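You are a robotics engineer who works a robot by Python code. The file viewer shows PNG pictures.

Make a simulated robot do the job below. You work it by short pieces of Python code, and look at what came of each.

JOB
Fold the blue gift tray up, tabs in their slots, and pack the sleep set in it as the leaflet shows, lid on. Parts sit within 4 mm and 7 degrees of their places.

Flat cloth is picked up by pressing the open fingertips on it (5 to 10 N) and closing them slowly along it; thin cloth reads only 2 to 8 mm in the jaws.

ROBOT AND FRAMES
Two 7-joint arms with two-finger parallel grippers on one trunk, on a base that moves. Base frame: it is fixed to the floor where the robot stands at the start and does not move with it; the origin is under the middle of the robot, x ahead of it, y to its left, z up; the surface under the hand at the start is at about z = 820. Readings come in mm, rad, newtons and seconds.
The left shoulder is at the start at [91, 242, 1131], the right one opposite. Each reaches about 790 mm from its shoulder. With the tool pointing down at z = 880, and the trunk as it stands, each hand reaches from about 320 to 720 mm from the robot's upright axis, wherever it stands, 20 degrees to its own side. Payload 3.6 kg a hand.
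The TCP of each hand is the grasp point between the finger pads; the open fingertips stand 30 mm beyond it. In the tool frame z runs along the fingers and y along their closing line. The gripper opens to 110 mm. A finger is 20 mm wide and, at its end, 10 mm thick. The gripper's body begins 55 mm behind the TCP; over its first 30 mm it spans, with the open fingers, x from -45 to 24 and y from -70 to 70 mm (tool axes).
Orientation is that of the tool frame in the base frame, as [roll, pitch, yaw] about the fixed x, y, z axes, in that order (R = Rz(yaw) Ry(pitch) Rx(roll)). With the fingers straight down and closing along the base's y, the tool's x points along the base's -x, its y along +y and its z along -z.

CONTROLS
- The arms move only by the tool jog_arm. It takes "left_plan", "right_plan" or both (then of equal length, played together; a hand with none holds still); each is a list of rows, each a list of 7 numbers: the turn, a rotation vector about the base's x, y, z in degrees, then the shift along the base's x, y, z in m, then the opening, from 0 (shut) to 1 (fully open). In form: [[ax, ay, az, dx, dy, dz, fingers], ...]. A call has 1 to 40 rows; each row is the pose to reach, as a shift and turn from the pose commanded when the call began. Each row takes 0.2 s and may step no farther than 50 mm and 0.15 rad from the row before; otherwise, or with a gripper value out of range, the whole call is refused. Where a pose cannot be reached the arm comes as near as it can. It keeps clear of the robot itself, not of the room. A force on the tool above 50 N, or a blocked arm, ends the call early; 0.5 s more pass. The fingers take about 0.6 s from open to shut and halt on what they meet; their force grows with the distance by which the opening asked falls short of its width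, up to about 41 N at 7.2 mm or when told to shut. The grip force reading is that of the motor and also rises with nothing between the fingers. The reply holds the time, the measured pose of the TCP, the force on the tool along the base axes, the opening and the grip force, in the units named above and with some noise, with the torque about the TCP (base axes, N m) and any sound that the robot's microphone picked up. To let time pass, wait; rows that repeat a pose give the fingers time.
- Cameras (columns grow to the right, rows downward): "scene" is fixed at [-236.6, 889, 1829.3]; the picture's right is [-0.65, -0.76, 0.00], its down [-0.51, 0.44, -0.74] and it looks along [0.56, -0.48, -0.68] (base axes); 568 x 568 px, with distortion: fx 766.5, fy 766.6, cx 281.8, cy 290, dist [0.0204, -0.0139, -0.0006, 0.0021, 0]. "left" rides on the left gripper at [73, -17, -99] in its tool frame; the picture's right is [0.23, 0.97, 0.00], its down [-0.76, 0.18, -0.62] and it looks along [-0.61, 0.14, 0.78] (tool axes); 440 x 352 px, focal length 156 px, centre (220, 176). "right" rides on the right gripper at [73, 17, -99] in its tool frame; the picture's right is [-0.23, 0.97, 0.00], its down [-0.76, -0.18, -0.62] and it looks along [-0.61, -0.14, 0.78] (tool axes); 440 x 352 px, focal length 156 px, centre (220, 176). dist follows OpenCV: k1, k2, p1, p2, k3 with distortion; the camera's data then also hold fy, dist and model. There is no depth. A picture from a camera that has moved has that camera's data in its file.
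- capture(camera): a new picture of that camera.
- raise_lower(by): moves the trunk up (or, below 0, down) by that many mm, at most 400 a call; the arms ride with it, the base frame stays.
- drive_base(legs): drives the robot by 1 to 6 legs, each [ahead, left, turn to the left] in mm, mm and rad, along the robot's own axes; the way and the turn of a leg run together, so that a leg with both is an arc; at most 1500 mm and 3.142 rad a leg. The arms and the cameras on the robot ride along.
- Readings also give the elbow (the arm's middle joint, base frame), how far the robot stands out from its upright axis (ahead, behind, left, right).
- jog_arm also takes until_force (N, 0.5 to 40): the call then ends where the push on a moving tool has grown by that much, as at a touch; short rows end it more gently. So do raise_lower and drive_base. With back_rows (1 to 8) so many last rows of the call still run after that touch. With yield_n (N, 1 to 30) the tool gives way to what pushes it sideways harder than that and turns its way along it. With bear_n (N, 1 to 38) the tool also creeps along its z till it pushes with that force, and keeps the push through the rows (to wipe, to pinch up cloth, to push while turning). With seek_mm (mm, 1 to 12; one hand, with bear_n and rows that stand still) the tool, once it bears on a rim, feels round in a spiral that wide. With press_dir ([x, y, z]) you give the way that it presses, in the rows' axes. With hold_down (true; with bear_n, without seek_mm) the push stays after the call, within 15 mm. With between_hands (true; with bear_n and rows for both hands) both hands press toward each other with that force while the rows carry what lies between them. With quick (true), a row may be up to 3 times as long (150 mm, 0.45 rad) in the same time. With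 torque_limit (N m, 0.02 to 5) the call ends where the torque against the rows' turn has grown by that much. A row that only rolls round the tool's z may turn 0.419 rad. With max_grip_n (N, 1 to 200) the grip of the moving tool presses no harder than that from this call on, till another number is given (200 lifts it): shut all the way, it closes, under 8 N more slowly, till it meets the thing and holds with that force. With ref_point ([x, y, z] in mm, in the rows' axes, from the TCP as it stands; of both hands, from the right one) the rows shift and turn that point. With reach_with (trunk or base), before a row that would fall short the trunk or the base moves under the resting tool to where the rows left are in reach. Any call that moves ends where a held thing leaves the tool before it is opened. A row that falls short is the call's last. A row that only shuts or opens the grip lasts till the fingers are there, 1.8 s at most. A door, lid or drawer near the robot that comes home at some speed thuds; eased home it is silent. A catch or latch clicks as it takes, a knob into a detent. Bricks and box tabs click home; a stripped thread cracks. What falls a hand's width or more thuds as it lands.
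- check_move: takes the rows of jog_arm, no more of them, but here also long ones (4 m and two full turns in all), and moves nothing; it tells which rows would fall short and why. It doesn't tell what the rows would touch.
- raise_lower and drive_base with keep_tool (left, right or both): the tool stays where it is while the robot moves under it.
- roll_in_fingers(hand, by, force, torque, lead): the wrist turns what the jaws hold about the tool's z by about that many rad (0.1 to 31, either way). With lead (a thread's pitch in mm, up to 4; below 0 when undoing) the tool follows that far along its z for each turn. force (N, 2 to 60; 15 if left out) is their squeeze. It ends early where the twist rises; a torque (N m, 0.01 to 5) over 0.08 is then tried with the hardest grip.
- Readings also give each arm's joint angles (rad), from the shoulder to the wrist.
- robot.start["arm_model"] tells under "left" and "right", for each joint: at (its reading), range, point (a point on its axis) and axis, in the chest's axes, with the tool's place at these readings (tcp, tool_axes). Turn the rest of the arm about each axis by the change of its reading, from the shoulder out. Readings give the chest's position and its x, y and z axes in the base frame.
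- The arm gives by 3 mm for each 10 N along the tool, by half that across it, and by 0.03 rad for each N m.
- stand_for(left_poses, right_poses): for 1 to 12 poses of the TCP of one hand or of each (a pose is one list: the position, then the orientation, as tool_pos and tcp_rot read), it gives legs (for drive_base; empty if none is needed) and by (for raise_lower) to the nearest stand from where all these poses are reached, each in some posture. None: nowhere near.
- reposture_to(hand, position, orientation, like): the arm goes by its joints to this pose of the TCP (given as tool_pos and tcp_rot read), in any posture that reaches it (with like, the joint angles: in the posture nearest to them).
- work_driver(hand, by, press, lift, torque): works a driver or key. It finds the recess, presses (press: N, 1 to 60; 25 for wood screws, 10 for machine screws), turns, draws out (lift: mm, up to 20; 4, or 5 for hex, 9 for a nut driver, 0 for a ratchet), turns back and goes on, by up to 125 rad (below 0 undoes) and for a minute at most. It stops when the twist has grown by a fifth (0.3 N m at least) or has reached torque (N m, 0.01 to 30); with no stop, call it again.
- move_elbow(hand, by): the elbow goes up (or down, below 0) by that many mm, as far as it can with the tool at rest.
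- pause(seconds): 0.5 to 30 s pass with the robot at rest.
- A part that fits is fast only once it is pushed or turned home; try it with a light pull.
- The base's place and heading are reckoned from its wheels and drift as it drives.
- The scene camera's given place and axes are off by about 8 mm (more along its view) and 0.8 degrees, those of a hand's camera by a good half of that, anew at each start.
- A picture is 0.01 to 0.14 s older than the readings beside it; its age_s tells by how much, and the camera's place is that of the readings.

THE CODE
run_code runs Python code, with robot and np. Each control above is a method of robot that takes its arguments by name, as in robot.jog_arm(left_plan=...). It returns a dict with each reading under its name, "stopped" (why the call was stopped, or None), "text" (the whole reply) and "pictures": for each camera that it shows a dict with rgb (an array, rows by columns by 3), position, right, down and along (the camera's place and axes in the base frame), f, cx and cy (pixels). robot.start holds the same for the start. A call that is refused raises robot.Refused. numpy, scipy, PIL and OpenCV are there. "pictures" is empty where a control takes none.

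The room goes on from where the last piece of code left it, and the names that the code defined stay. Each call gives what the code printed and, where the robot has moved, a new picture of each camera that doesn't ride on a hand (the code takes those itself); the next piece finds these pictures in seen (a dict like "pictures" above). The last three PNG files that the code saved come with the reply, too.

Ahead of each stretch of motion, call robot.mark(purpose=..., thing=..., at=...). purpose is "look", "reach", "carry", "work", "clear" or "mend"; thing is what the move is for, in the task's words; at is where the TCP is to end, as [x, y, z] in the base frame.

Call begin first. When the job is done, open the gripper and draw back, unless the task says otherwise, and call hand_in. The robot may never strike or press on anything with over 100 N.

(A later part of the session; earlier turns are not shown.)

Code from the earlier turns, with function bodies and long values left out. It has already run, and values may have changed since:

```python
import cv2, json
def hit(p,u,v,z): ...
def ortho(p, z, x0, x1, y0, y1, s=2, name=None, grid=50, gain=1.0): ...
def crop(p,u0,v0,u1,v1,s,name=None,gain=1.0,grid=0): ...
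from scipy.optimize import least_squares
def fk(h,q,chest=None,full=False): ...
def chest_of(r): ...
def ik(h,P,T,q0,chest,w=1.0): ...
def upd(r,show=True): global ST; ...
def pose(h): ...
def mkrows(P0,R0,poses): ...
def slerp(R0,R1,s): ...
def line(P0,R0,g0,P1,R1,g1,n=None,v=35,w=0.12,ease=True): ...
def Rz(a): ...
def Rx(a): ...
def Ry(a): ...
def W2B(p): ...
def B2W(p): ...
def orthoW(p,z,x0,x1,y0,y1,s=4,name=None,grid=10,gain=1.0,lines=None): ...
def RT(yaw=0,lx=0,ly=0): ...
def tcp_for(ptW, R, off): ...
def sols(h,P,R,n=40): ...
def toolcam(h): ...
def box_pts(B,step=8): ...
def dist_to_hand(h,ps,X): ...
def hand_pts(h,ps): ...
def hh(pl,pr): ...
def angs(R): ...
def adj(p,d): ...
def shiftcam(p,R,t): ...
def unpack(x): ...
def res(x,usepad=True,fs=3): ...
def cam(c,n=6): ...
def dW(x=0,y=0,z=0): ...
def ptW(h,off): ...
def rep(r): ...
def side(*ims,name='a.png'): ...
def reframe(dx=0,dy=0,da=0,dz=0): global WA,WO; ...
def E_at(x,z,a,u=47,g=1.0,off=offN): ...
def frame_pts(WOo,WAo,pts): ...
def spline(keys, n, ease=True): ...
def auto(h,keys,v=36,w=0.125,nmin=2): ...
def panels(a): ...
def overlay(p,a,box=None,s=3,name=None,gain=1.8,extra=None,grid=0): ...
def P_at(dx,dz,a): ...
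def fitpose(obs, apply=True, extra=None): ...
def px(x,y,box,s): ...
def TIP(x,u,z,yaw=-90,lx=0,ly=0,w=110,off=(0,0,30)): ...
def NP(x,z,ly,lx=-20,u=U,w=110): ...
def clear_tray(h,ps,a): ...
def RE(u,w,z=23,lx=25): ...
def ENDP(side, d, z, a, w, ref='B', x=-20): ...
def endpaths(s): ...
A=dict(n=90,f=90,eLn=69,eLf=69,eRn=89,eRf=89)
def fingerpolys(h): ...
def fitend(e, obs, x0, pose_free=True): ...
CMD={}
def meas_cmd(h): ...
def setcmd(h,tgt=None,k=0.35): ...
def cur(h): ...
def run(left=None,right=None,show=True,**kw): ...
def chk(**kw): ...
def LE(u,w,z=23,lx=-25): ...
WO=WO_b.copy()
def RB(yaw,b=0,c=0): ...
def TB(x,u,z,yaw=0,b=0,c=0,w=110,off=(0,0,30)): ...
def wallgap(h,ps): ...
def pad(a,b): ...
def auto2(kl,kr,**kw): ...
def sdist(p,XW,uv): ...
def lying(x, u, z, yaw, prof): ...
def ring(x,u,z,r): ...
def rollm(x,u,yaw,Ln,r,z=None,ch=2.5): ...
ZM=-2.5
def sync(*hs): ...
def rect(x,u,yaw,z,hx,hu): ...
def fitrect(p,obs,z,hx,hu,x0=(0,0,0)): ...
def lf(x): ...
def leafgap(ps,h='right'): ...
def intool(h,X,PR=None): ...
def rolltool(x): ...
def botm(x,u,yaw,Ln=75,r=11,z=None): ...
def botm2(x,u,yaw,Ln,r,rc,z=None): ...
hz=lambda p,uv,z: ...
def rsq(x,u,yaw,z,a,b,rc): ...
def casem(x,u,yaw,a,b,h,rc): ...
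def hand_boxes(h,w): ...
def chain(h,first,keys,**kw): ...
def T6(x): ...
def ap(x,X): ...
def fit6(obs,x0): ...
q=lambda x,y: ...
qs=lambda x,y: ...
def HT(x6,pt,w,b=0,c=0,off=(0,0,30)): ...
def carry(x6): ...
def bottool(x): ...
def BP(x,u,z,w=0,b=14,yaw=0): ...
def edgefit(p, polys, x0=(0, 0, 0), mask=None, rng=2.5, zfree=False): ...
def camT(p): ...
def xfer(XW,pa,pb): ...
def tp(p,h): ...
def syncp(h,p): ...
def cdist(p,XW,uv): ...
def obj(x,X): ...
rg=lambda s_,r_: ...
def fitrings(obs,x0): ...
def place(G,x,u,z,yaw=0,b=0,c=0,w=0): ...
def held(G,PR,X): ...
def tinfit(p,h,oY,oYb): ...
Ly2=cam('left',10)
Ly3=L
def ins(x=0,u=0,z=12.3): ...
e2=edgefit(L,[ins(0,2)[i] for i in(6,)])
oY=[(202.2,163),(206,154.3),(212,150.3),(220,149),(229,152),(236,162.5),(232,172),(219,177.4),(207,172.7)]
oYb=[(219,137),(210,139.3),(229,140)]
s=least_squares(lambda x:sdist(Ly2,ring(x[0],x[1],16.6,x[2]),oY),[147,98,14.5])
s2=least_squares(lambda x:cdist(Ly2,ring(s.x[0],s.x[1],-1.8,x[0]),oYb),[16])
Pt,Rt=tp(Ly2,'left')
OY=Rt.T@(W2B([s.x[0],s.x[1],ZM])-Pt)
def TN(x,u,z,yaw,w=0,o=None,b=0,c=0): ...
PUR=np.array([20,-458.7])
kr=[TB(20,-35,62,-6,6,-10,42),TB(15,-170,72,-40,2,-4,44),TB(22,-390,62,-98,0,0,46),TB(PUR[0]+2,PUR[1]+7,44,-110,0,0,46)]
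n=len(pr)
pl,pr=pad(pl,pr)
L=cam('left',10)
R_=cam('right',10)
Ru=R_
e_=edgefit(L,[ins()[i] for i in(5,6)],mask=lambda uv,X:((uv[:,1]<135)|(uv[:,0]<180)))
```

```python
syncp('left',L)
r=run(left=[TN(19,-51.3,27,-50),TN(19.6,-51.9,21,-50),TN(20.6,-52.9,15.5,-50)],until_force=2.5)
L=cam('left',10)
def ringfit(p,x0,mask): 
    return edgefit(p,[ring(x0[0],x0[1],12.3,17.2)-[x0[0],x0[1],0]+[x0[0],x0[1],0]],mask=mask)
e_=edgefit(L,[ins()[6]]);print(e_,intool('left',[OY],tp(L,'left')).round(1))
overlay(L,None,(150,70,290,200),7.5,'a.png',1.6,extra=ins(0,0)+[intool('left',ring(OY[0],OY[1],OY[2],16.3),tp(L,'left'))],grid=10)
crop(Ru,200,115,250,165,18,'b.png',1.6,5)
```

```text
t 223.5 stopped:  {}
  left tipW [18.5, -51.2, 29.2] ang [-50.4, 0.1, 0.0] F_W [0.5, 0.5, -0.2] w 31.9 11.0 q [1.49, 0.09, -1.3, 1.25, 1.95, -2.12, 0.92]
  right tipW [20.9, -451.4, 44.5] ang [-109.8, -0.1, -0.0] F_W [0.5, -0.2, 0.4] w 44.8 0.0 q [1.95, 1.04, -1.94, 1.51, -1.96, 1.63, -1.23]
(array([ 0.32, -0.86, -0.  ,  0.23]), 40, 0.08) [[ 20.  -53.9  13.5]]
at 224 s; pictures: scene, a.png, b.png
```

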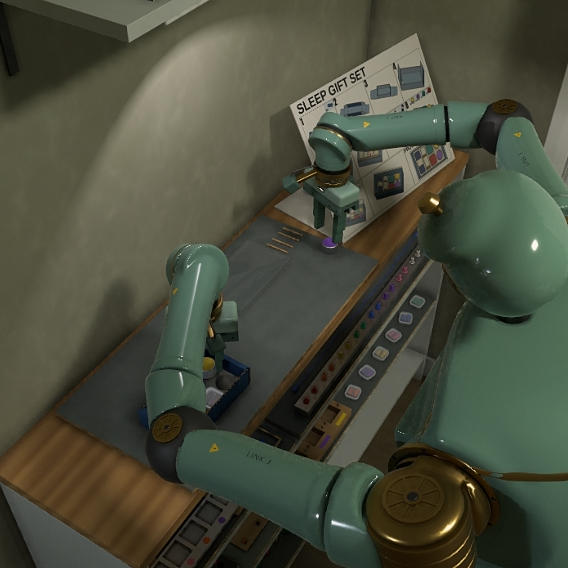

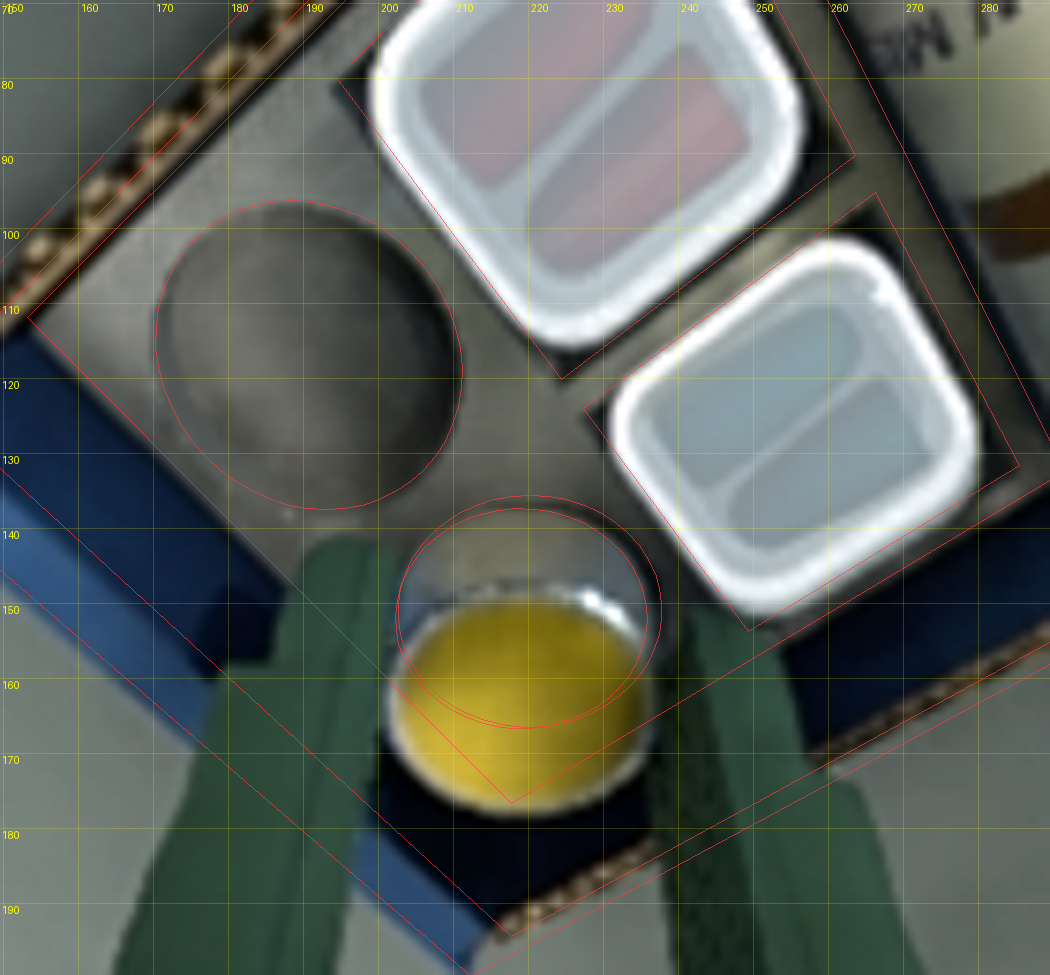

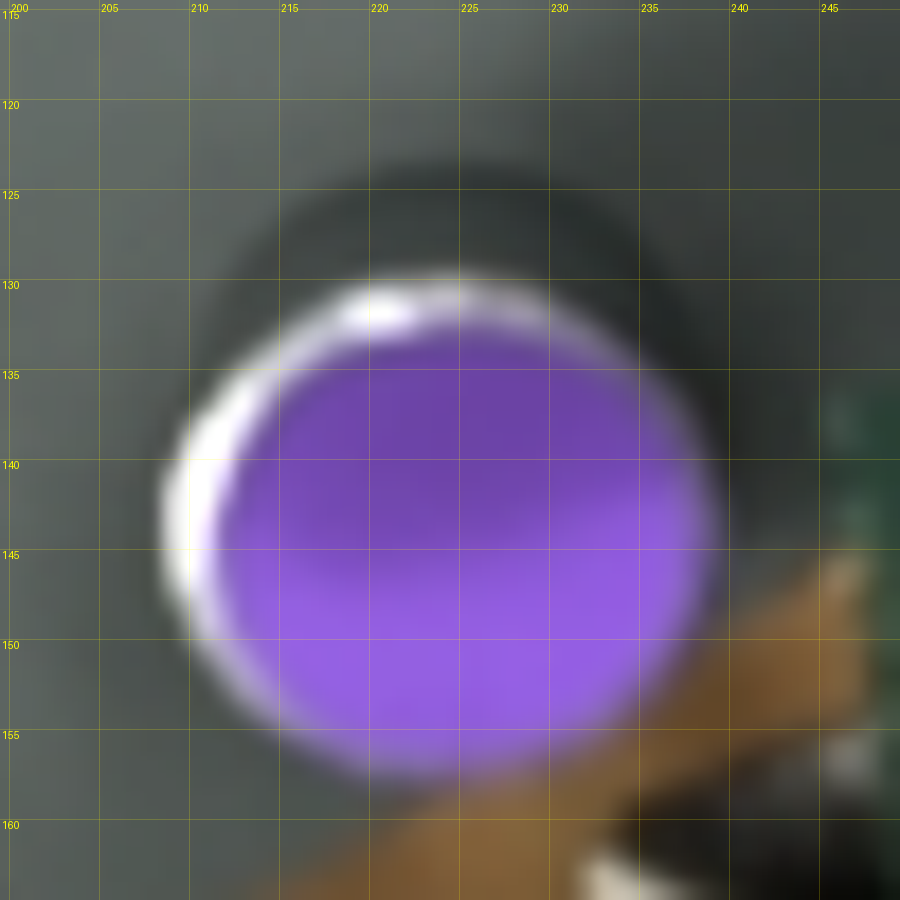

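```python
syncp('left',L);P,R,_=cur('left')
r=run(left=[(P+dW(1.0,-0.2,z),R,0.0) for z in(-0.5,-4,-7.5,-10)],until_force=2.5)
L=cam('left',10)
print(edgefit(L,[ins()[6]]),intool('left',[OY],tp(L,'left')).round(1))
overlay(L,None,(150,70,290,200),7.5,'a.png',1.6,extra=ins(0,0),grid=10)
```

```text
t 225.1 stopped: stopped in row 4 (left hand): the force on the tool changed by as much as was asked; the c {}
  left tipW [18.3, -50.8, 20.7] ang [-50.4, 0.1, 0.0] F_W [0.3, 0.0, 0.3] w 31.9 11.1 q [1.48, 0.08, -1.3, 1.24, 1.92, -2.1, 0.9]
  right tipW [20.7, -451.3, 44.7] ang [-109.8, -0.1, -0.0] F_W [-0.2, 0.5, 0.3] w 44.8 0.2 q [1.95, 1.04, -1.94, 1.51, -1.96, 1.63, -1.23]
(array([ 2.3 , -0.98,  0.  ,  0.12]), 32, 0.09) [[ 22.6 -53.8   8.3]]
at 225 s; pictures: scene, a.png
```

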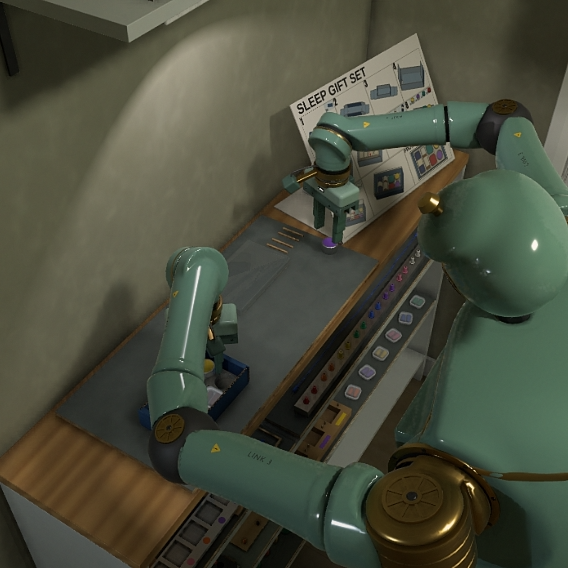

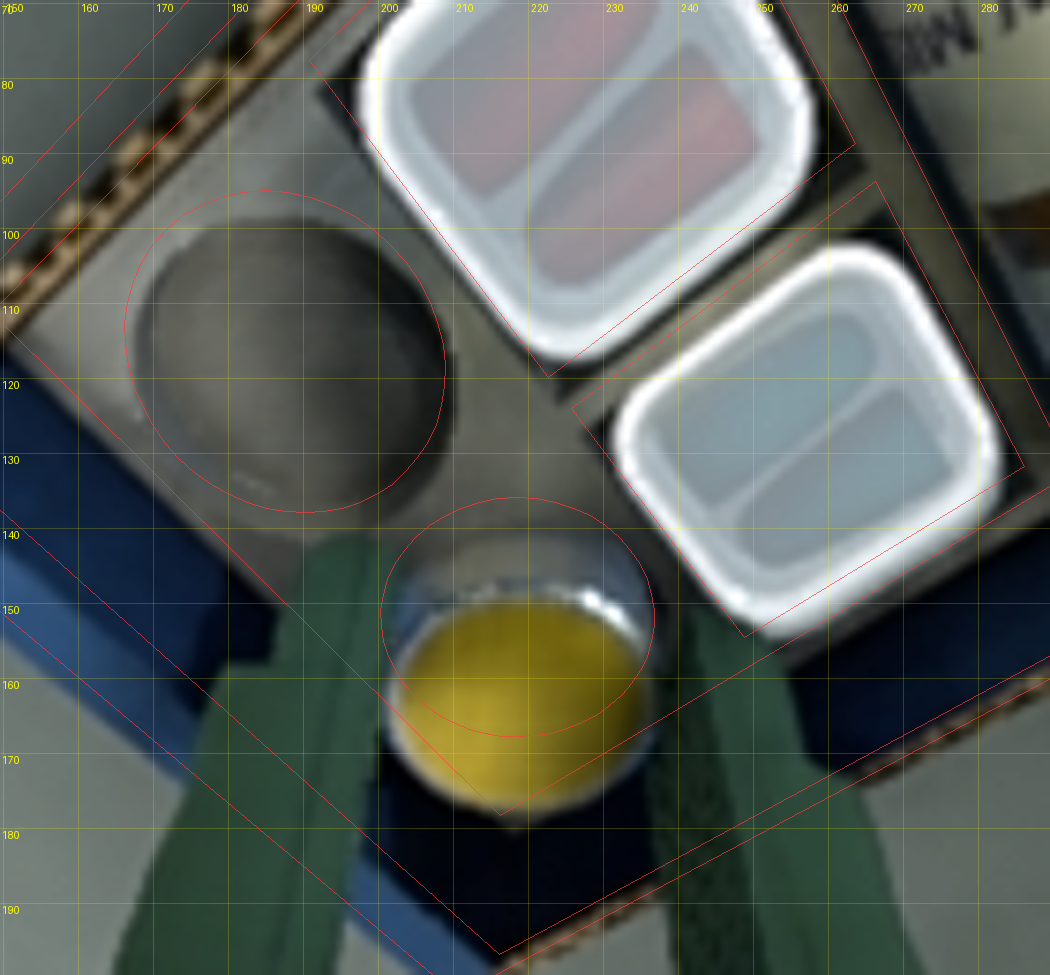

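```python
import inspect
print(pose('left'), pose('right'))
```

```text
(array([479.3, 437.8, 883. ]), array([[-8.22164463e-01,  5.69249822e-01, -4.84796891e-04],
       [ 5.69249151e-01,  8.22164393e-01,  1.05650818e-03],
       [ 9.99999833e-04,  5.92653259e-04, -9.99999324e-01]])) (array([589.9,  53. , 907. ]), array([[ 7.07371663e-02,  9.97494853e-01,  5.20431773e-04],
       [ 9.97494488e-01, -7.07365981e-02, -1.03941730e-03],
       [-9.99999833e-04,  5.92653259e-04, -9.99999324e-01]]))
at 225 s; pictures: none, as the robot has not moved
```

```python
L0=cam('left');R0=cam('right');S0=cam('scene')
crop(L0,0,0,440,352,2.5,'a.png',1.3)
crop(R0,0,0,440,352,2.5,'b.png',1.3)
crop(S0,150,100,500,400,3,'c.png',1.2)
print(B2W(tp(L0,'left')[0]),B2W(tp(R0,'right')[0]))
```

```text
[ 19.06240474 -50.02619412  51.77782556] [  19.27309458 -449.89105908   75.32628738]
at 225 s; pictures: a.png, b.png, c.png
```

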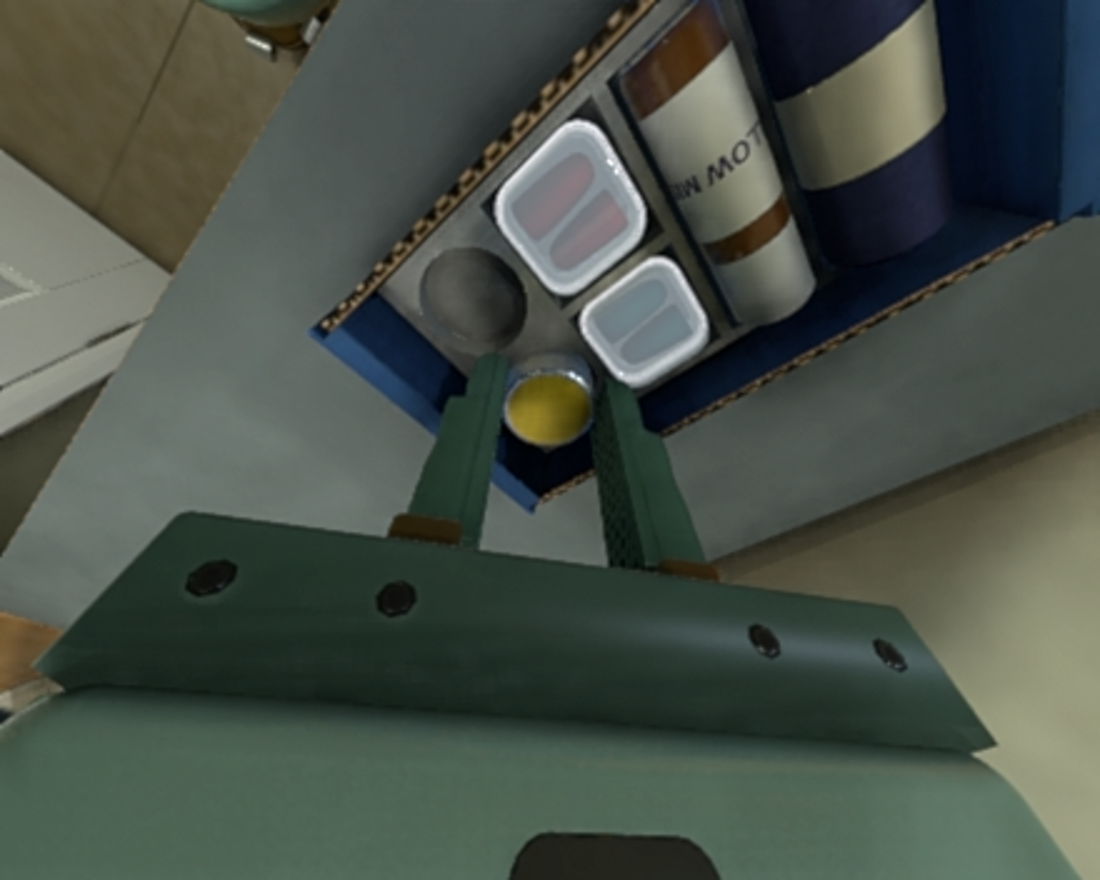

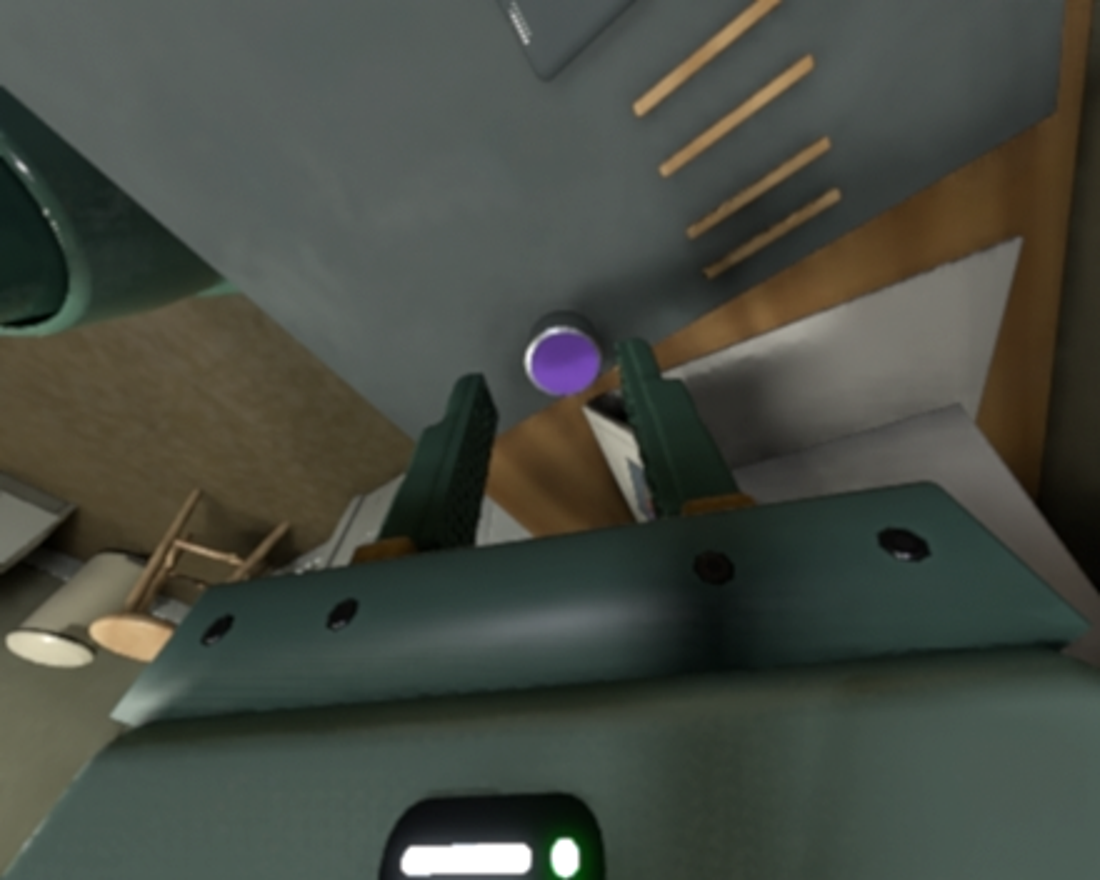

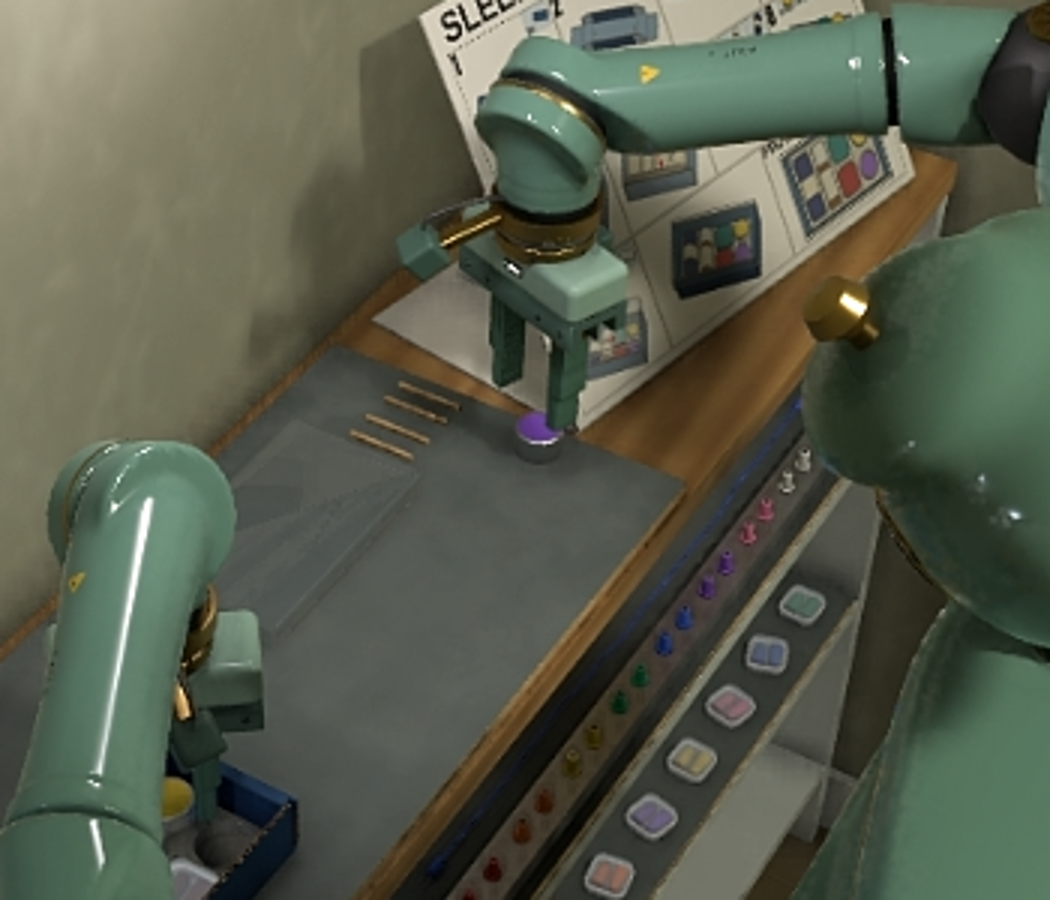

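```python
def blobfit(p,box,test,z,r=None):
    u0,v0,u1,v1=box;s=6
    a=np.asarray(crop(p,*box,s)).astype(float)
    m=test(a).astype(np.uint8)
    cs,_=cv2.findContours(m,cv2.RETR_EXTERNAL,cv2.CHAIN_APPROX_NONE);c=max(cs,key=len)[:,0,:]
    uv=np.c_[(c[:,0]+.5)/s-.5+u0,(c[:,1]+.5)/s-.5+v0]
    P=np.array([B2W(hit(p,*q,WO[2]+z)) for q in uv[::3]])
    f=least_squares(lambda x:np.hypot(P[:,0]-x[0],P[:,1]-x[1])-x[2],[*P[:,:2].mean(0),14],loss='cauchy',f_scale=.5)
    return f.x.round(2),np.abs(f.fun).mean().round(2)
pur=lambda a:(a[...,2]-a[...,1]>45)
for p in(R0,Ru): print(blobfit(p,(200,120,250,170),pur,16.6))
x,_=blobfit(R0,(200,120,250,170),pur,16.6)
overlay(R0,None,(190,110,270,180),10,'a.png',1.4,extra=[ring(x[0],x[1],16.6,x[2]),ring(x[0],x[1],-2.5,16.3),ring(x[0],x[1],16.3,16.3)])
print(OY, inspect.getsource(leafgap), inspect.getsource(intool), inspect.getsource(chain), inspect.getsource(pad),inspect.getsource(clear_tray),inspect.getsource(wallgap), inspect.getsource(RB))
```

```text
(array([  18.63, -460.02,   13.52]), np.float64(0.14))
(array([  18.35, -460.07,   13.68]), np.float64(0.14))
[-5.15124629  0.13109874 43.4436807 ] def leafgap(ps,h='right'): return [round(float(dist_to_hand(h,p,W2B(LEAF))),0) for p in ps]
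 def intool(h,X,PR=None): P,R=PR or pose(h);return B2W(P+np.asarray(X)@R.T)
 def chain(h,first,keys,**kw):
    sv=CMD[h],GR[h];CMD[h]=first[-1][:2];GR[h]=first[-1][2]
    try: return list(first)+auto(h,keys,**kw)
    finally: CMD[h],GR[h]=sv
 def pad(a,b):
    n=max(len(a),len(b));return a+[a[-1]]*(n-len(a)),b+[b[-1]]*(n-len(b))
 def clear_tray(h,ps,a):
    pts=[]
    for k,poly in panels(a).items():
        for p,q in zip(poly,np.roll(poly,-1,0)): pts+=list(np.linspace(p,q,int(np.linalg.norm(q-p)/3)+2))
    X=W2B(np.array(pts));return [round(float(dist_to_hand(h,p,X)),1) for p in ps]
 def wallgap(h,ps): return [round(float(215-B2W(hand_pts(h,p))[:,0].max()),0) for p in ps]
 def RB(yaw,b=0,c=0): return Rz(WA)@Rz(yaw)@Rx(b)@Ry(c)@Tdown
at 225 s; pictures: a.png
```

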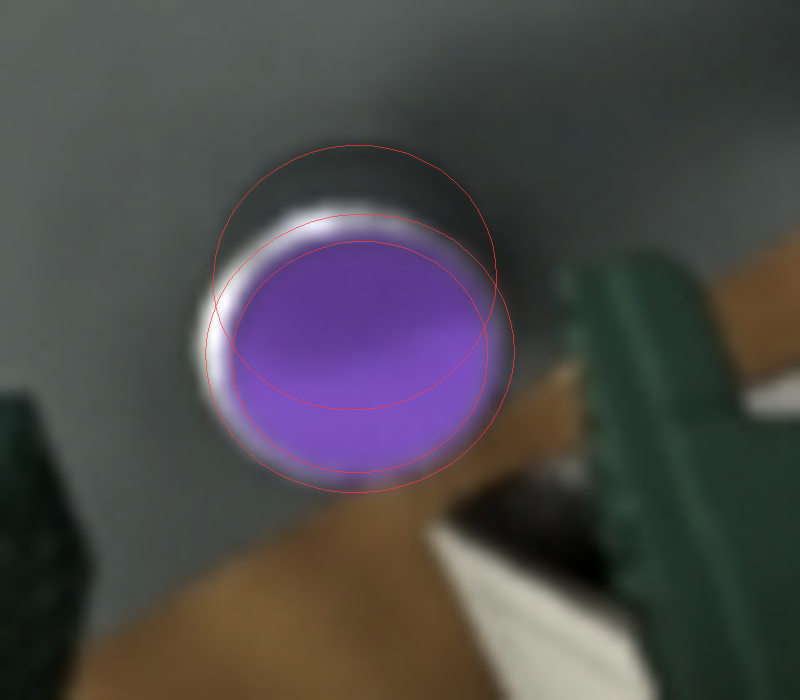

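```python
syncp('right',R0)
print('cmd left',B2W(CMD['left'][0]), 'reading',B2W(pose('left')[0]))
G=TN(18.3,-459.7,-2.8,-110,w=42)
M=TN(18.5,-459.3,13,-110,w=44)
pr=auto('right',[M,G],v=12)
print(len(pr),[B2W(p[0]+p[1][:,2]*30).round(1).tolist() for p in pr])
print(leafgap(pr))
Pl,Rl,_=cur('left')
pl=[(Pl,Rl,36.5/110)]*3+[(Pl+[0,0,d],Rl,36.5/110) for d in(4,12,22,30)]
pl,pr=pad(pl,pr)
chk(left=pl,right=pr)
```

```text
cmd left [ 18.34646643 -50.86619965  50.7242502 ] reading [ 18.34646643 -50.86619965  50.7242502 ]
4 [[19.8, -452.3, 38.2], [20.1, -454.3, 28.1], [20.0, -454.7, 18.0], [19.9, -454.8, 10.6]]
[25.0, 19.0, 14.0, 10.0]
every row is in reach
at 225 s; pictures: scene
```

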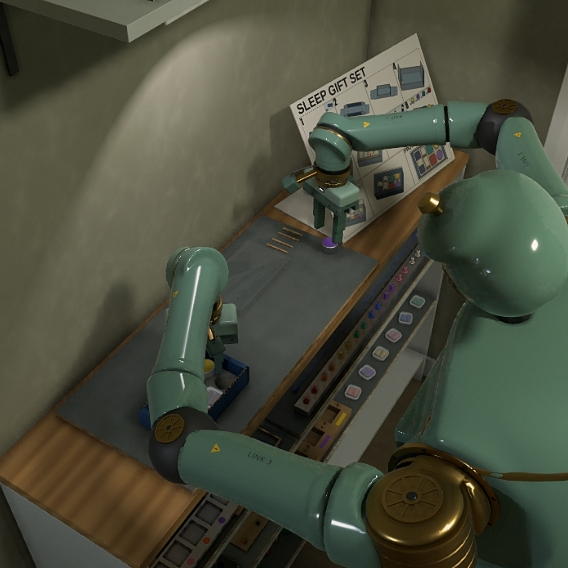

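```python
robot.mark(purpose='clear',thing='yellow tin',at=pl[-1][0].tolist())
r=run(left=pl[:7])
L1=cam('left')
print(B2W(tp(L1,'left')[0]))
I=ins(0,0)
overlay(L1,None,(100,20,400,240),4,'a.png',1.5,extra=[ring(20.5,-52.8,22,16.3)]+list(I))
```

```text
t 227.1 stopped:  {}
  left tipW [19.3, -50.6, 51.6] ang [-50.3, 0.2, 0.1] F_W [0.1, 0.1, -0.1] w 36.7 0.0 q [1.54, 0.1, -1.3, 1.26, 2.02, -2.15, 0.95]
  right tipW [20.8, -451.4, 44.6] ang [-109.8, -0.1, -0.0] F_W [-0.4, 1.2, 0.5] w 44.8 0.0 q [1.95, 1.04, -1.94, 1.51, -1.96, 1.63, -1.23]
[ 17.75579294 -48.28808335  81.30920024]
at 227 s; pictures: scene, a.png
```

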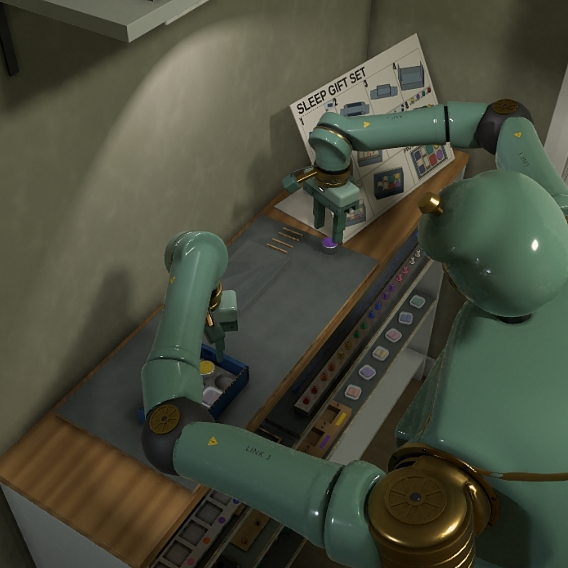

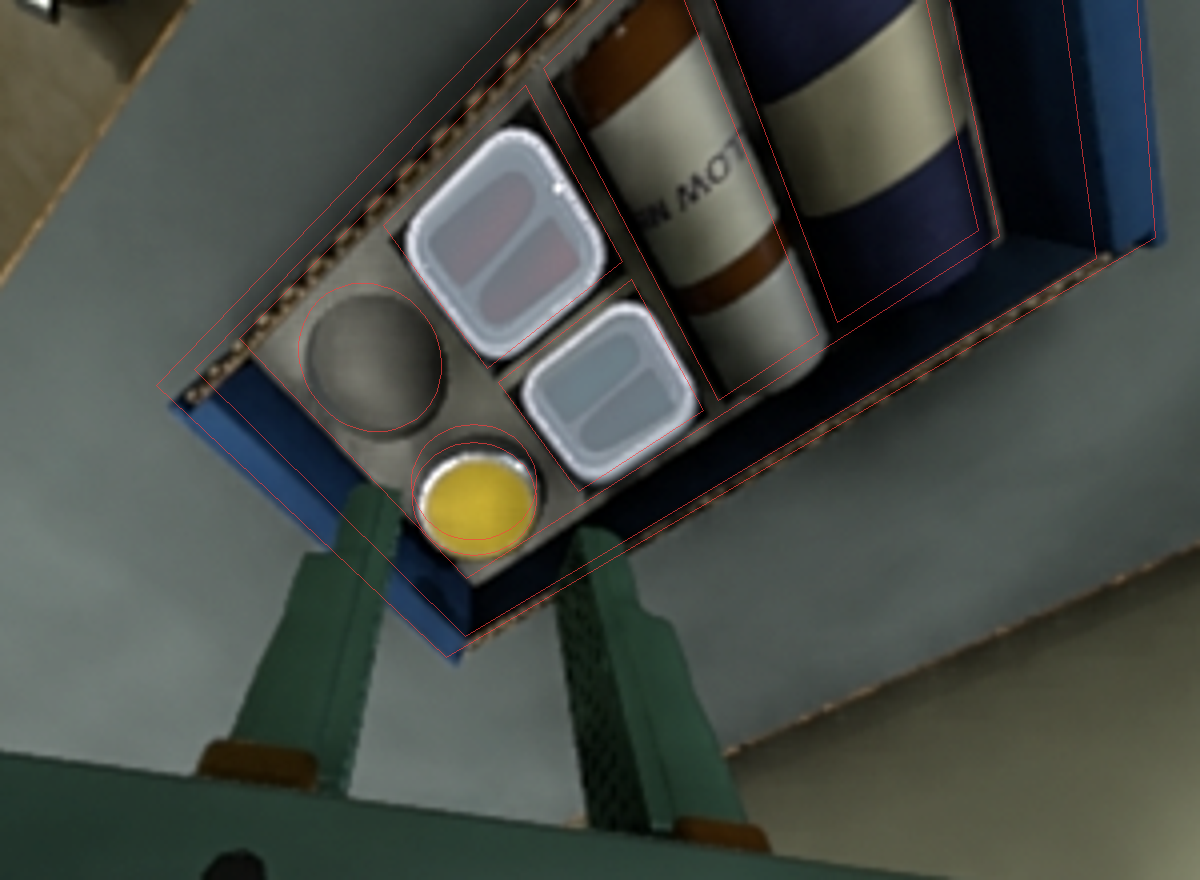

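```python
kl=[TB(14,-10,72,-50,w=37),TB(0,90,90,-50,w=37),TB(-20,200,90,-50,w=37)]
pl=auto('left',kl,v=34)
pr=auto('right',[M,G],v=8)
pr=pr+[G]
pr=pr+[G]*(len(pl)-len(pr)) if len(pr)<len(pl) else pr
print(len(pl),len(pr),clear_tray('left',pl,A),wallgap('left',pl))
pl,pr=pad(pl,pr)
r=robot.check_move(left_plan=mkrows(*CMD['left'],pl),right_plan=mkrows(*CMD['right'],pr));print(r['text'])
```

```text
10 10 [19.8, 29.0, 36.9, 44.9, 48.6, 50.0, 54.0, 69.7, 88.2, 103.8] [126.0, 128.0, 131.0, 135.0, 139.0, 145.0, 150.0, 155.0, 160.0, 163.0]
every row is in reach
at 227 s; pictures: scene
```

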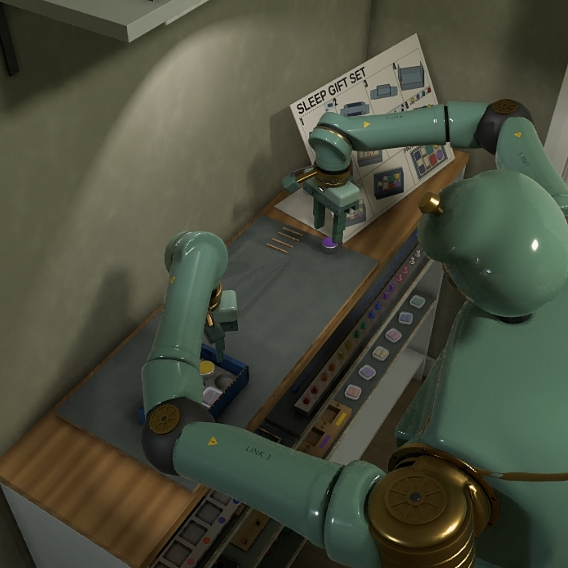

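```python
pr=auto('right',[M,G],nmin=len(pl))
robot.mark(purpose='reach',thing='purple tin',at=G[0].tolist())
r=run(left=pl,right=pr)
R1=cam('right')
x,e=blobfit(R1,(190,130,260,220),pur,16.6);print(x,e)
P,R=tp(R1,'right');print('tin top in tool',((W2B(np.array([x[0],x[1],16.6]))-P)@R).round(1),'tip',B2W(P+30*R[:,2]).round(1))
overlay(R1,None,(140,90,320,240),6,'a.png',1.4,extra=[ring(x[0],x[1],16.6,x[2]),ring(x[0],x[1],-2.5,16.3)])
```

```text
t 229.5 stopped:  {}
  left tipW [-20.5, 198.9, 93.4] ang [-49.9, 0.0, -0.1] F_W [-0.0, 0.2, -0.3] w 36.7 0.1 q [1.53, 0.82, -1.2, 1.76, 2.25, -2.25, 0.8]
  right tipW [21.2, -455.8, 9.8] ang [-109.8, 0.0, 0.1] F_W [0.0, -0.7, -0.1] w 42.0 0.0 q [1.87, 1.03, -1.94, 1.48, -1.95, 1.55, -1.22]
[  19.02 -459.12   13.15] 0.18
tin top in tool [-4.8  1.1 24.1] tip [  19.6 -454.2   10.7]
at 229 s; pictures: scene, a.png
```

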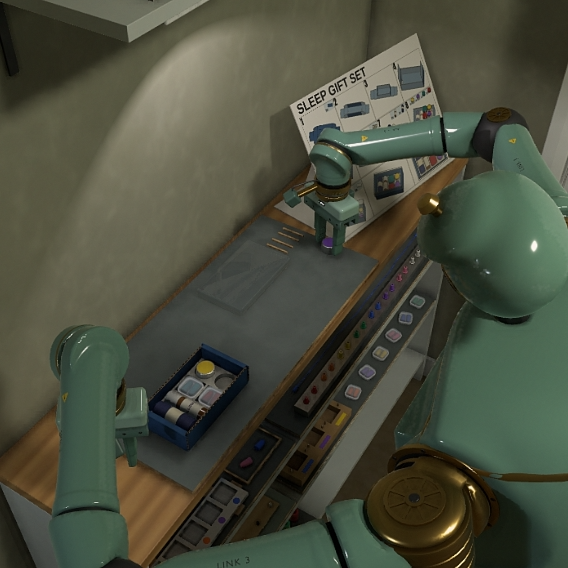

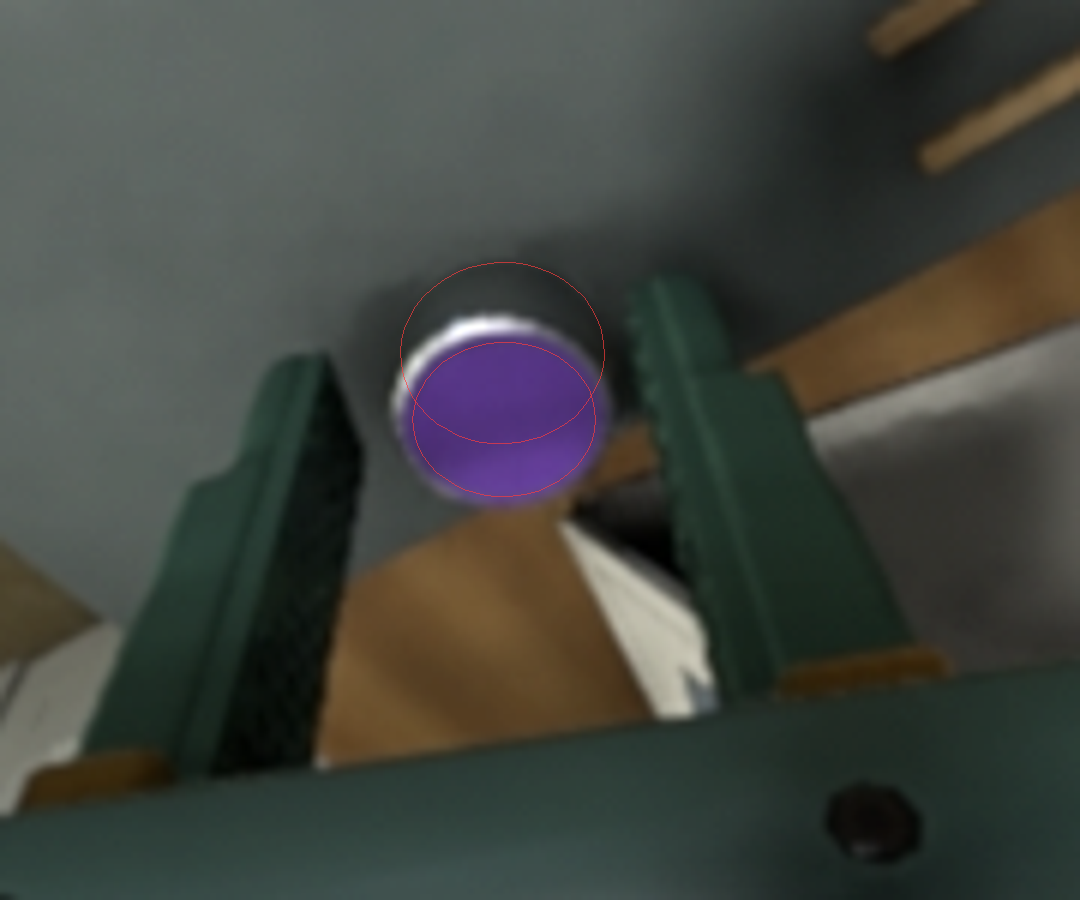

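```python
Pc,Rc,_=cur('right')
robot.mark(purpose='reach',thing='purple tin',at=Pc.tolist())
r=run(right=[(Pc,Rc,0.0)],max_grip_n=14)
R2=cam('right')
x,e=blobfit(R2,(190,130,260,220),pur,16.6);print(x,e)
P,R=tp(R2,'right');tt=((W2B(np.array([x[0],x[1],16.6]))-P)@R);print('tin top in tool',tt.round(1),'tip',B2W(P+30*R[:,2]).round(1))
overlay(R2,None,(140,90,320,240),6,'a.png',1.4,extra=[ring(x[0],x[1],16.6,x[2]),ring(x[0],x[1],-2.5,16.3)])
OP=np.array([tt[0],tt[1],43.3])
keys=[TN(18,-450,18,-110,o=OP),TN(10,-400,52,-113,o=OP),TN(-8,-230,66,-122,o=OP),TN(-17,-100,58,-129,o=OP),TN(-18,-56,48,-130,o=OP),TN(-18.3,-51.5,31,-130,o=OP)]
pr=auto('right',keys,v=34)
print(len(pr));print([intool('right',OP,p[:2]).round(0).tolist() for p in pr])
print(leafgap(pr),clear_tray('right',pr,A),[hh(cur('left'),p) for p in pr[-3:]])
print(robot.check_move(right_plan=mkrows(*CMD['right'],pr))['text'])
```

```text
t 230.6 stopped:  {'left_mean force': [0.22, 0.03, 0.19], 'right_mean force': [0.24, 0.0, 0.02]}
  left tipW [-19.5, 198.5, 92.3] ang [-50.0, 0.1, -0.0] F_W [-0.0, 0.3, -0.4] w 36.7 0.1 q [1.54, 0.82, -1.2, 1.76, 2.25, -2.25, 0.8]
  right tipW [21.3, -456.4, 9.5] ang [-109.8, 0.2, -0.0] F_W [-0.0, -0.4, -0.3] w 31.7 11.4 q [1.87, 1.04, -1.93, 1.48, -1.94, 1.54, -1.22]
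[  18.85 -460.91   13.14] 0.93
tin top in tool [-4.1 -0.3 23.8] tip [  20.5 -457.1   10.4]
19
[[19.0, -455.0, 9.0], [18.0, -448.0, 21.0], [16.0, -436.0, 33.0], [13.0, -418.0, 45.0], [10.0, -397.0, 53.0], [6.0, -372.0, 57.0], [3.0, -342.0, 60.0], [-0.0, -310.0, 63.0], [-4.0, -277.0, 65.0], [-7.0, -244.0, 66.0], [-9.0, -213.0, 66.0], [-12.0, -183.0, 65.0], [-14.0, -154.0, 63.0], [-16.0, -127.0, 61.0], [-17.0, -103.0, 58.0], [-18.0, -80.0, 55.0], [-18.0, -61.0, 51.0], [-18.0, -54.0, 44.0], [-18.0, -51.0, 31.0]]
[16.0, 25.0, 38.0, 55.0, 74.0, 96.0, 123.0, 153.0, 184.0, 216.0, 245.0, 273.0, 301.0, 326.0, 348.0, 370.0, 388.0, 393.0, 393.0] [289.5, 287.2, 281.5, 272.2, 258.8, 241.6, 222.4, 203.0, 180.6, 148.8, 119.3, 90.9, 64.8, 43.5, 31.8, 28.8, 24.7, 20.5, 14.1] [124.7, 117.3, 115.0]
every row is in reach
at 231 s; pictures: scene, a.png
```

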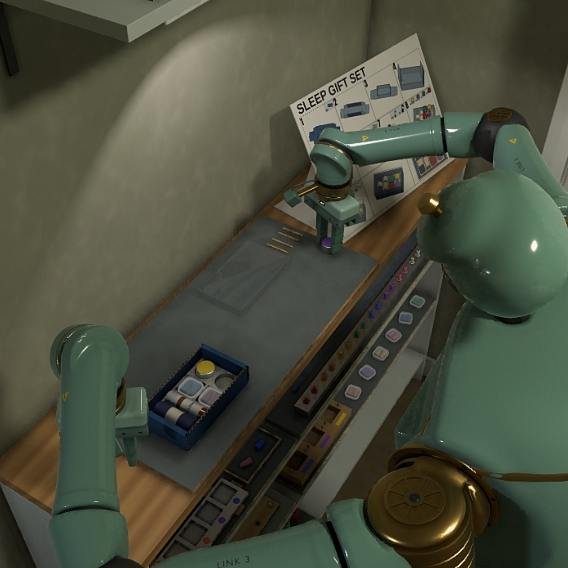

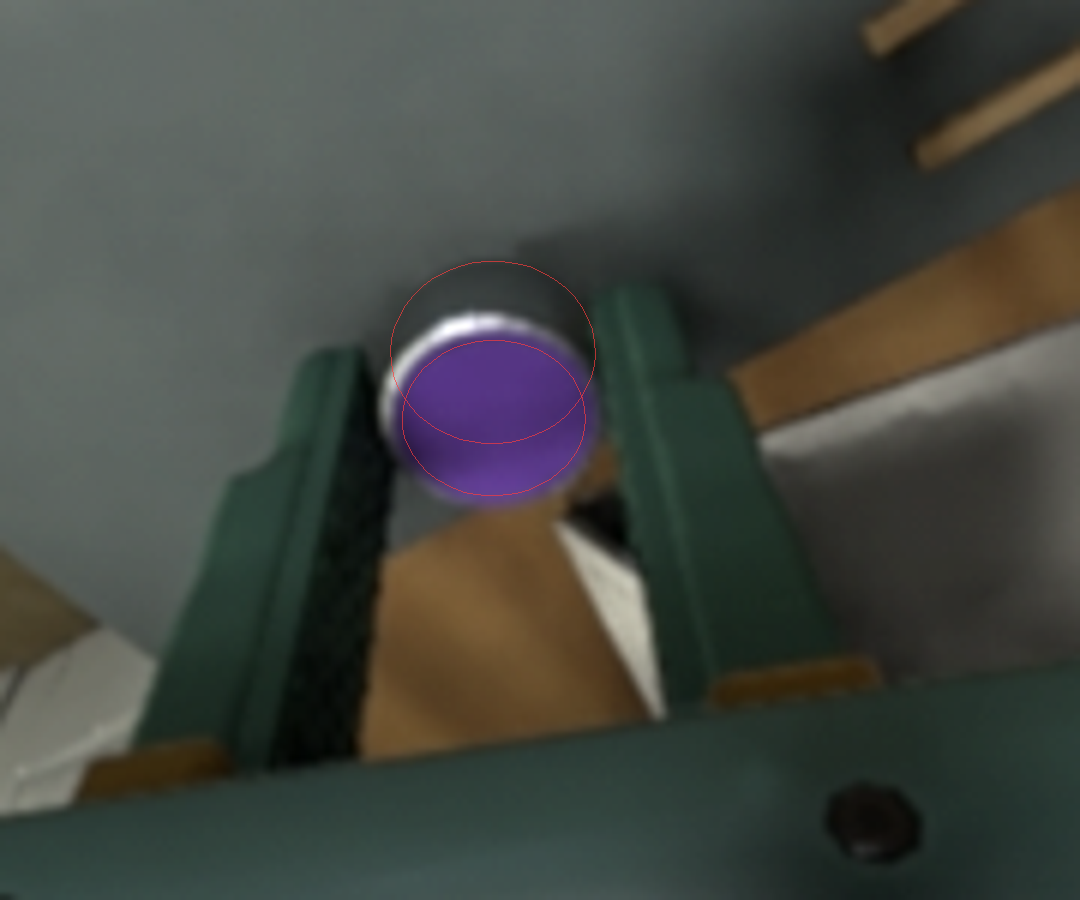

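```python
robot.mark(purpose='carry',thing='purple tin',at=pr[-1][0].tolist())
r=run(right=pr)
R3=cam('right');L3=cam('left');S3=cam('scene')
P,R=tp(R3,'right');print('tip',B2W(P+30*R[:,2]).round(1))
zt=B2W(P+R@(OP-[0,0,19.2]))[2]
x,e=blobfit(R3,(190,130,260,220),pur,zt);print(x,e,zt)
I=ins(0,0)
overlay(R3,None,(100,0,400,240),4,'a.png',1.5,extra=[ring(x[0],x[1],zt,14.8),ring(x[0],x[1],zt-19.2,16.3)]+list(I))
crop(R3,0,0,440,352,2.5,'b.png',1.3)
```

```text
t 234.9 stopped:  {}
  left tipW [-19.4, 198.7, 92.2] ang [-50.0, 0.1, -0.0] F_W [0.1, -0.4, -0.4] w 36.7 0.0 q [1.53, 0.82, -1.2, 1.76, 2.25, -2.25, 0.8]
  right tipW [-14.1, -49.5, 43.5] ang [-129.9, -0.1, -0.2] F_W [-0.0, 0.2, 0.5] w 31.7 12.4 q [1.82, 0.16, -1.75, 1.44, -2.02, 1.69, -0.09]
tip [-16.5 -48.6  44.7]
Traceback (most recent call last):
  File "code162", line 7, in <module>
    x,e=blobfit(R3,(190,130,260,220),pur,zt);print(x,e,zt)
        ~~~~~~~^^^^^^^^^^^^^^^^^^^^^^^^^^^^^
  File "code156", line 6, in blobfit
    cs,_=cv2.findContours(m,cv2.RETR_EXTERNAL,cv2.CHAIN_APPROX_NONE);c=max(cs,key=len)[:,0,:]
                                                                       ~~~^^^^^^^^^^^^
ValueError: max() iterable argument is empty
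at 235 s; pictures: scene
```

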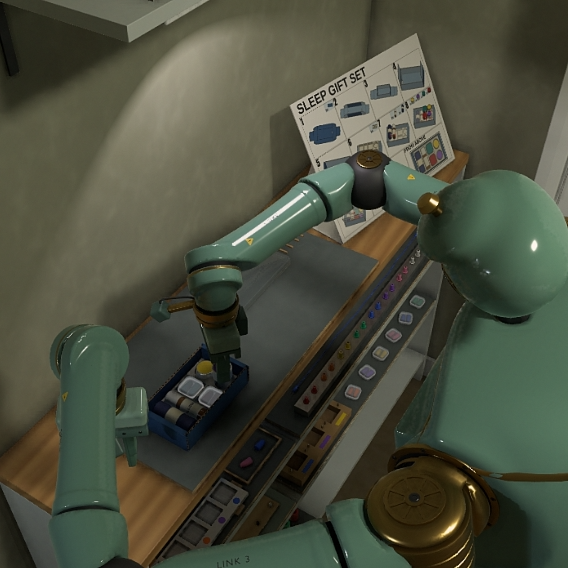

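```python
xt=B2W(P+R@(OP-[0,0,19.2]));print(xt)
I=ins(0,0)
overlay(R3,None,(100,0,400,240),4,'a.png',1.8,extra=[ring(xt[0],xt[1],zt,14.8),ring(xt[0],xt[1],zt-19.2,16.3)]+list(I))
crop(R3,0,0,440,352,2.5,'b.png',1.6)
print(edgefit(R3,[I[3],I[4]]))
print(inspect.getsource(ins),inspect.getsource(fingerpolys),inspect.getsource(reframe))
```

```text
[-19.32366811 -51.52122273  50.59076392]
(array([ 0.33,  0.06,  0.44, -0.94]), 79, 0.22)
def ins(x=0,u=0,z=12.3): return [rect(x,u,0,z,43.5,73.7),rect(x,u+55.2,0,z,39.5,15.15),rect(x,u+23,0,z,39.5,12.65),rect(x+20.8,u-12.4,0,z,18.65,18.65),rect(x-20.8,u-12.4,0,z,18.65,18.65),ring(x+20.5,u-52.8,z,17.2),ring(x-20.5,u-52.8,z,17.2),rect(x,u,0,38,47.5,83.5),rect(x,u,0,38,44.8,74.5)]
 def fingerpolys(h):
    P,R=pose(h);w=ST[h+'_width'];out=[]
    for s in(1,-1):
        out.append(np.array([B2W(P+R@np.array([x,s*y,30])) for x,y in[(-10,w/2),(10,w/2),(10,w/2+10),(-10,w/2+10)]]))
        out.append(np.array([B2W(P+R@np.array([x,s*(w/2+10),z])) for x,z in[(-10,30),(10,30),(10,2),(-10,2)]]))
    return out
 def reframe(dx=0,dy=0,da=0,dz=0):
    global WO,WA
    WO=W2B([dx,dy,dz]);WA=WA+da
at 235 s; pictures: a.png, b.png
```

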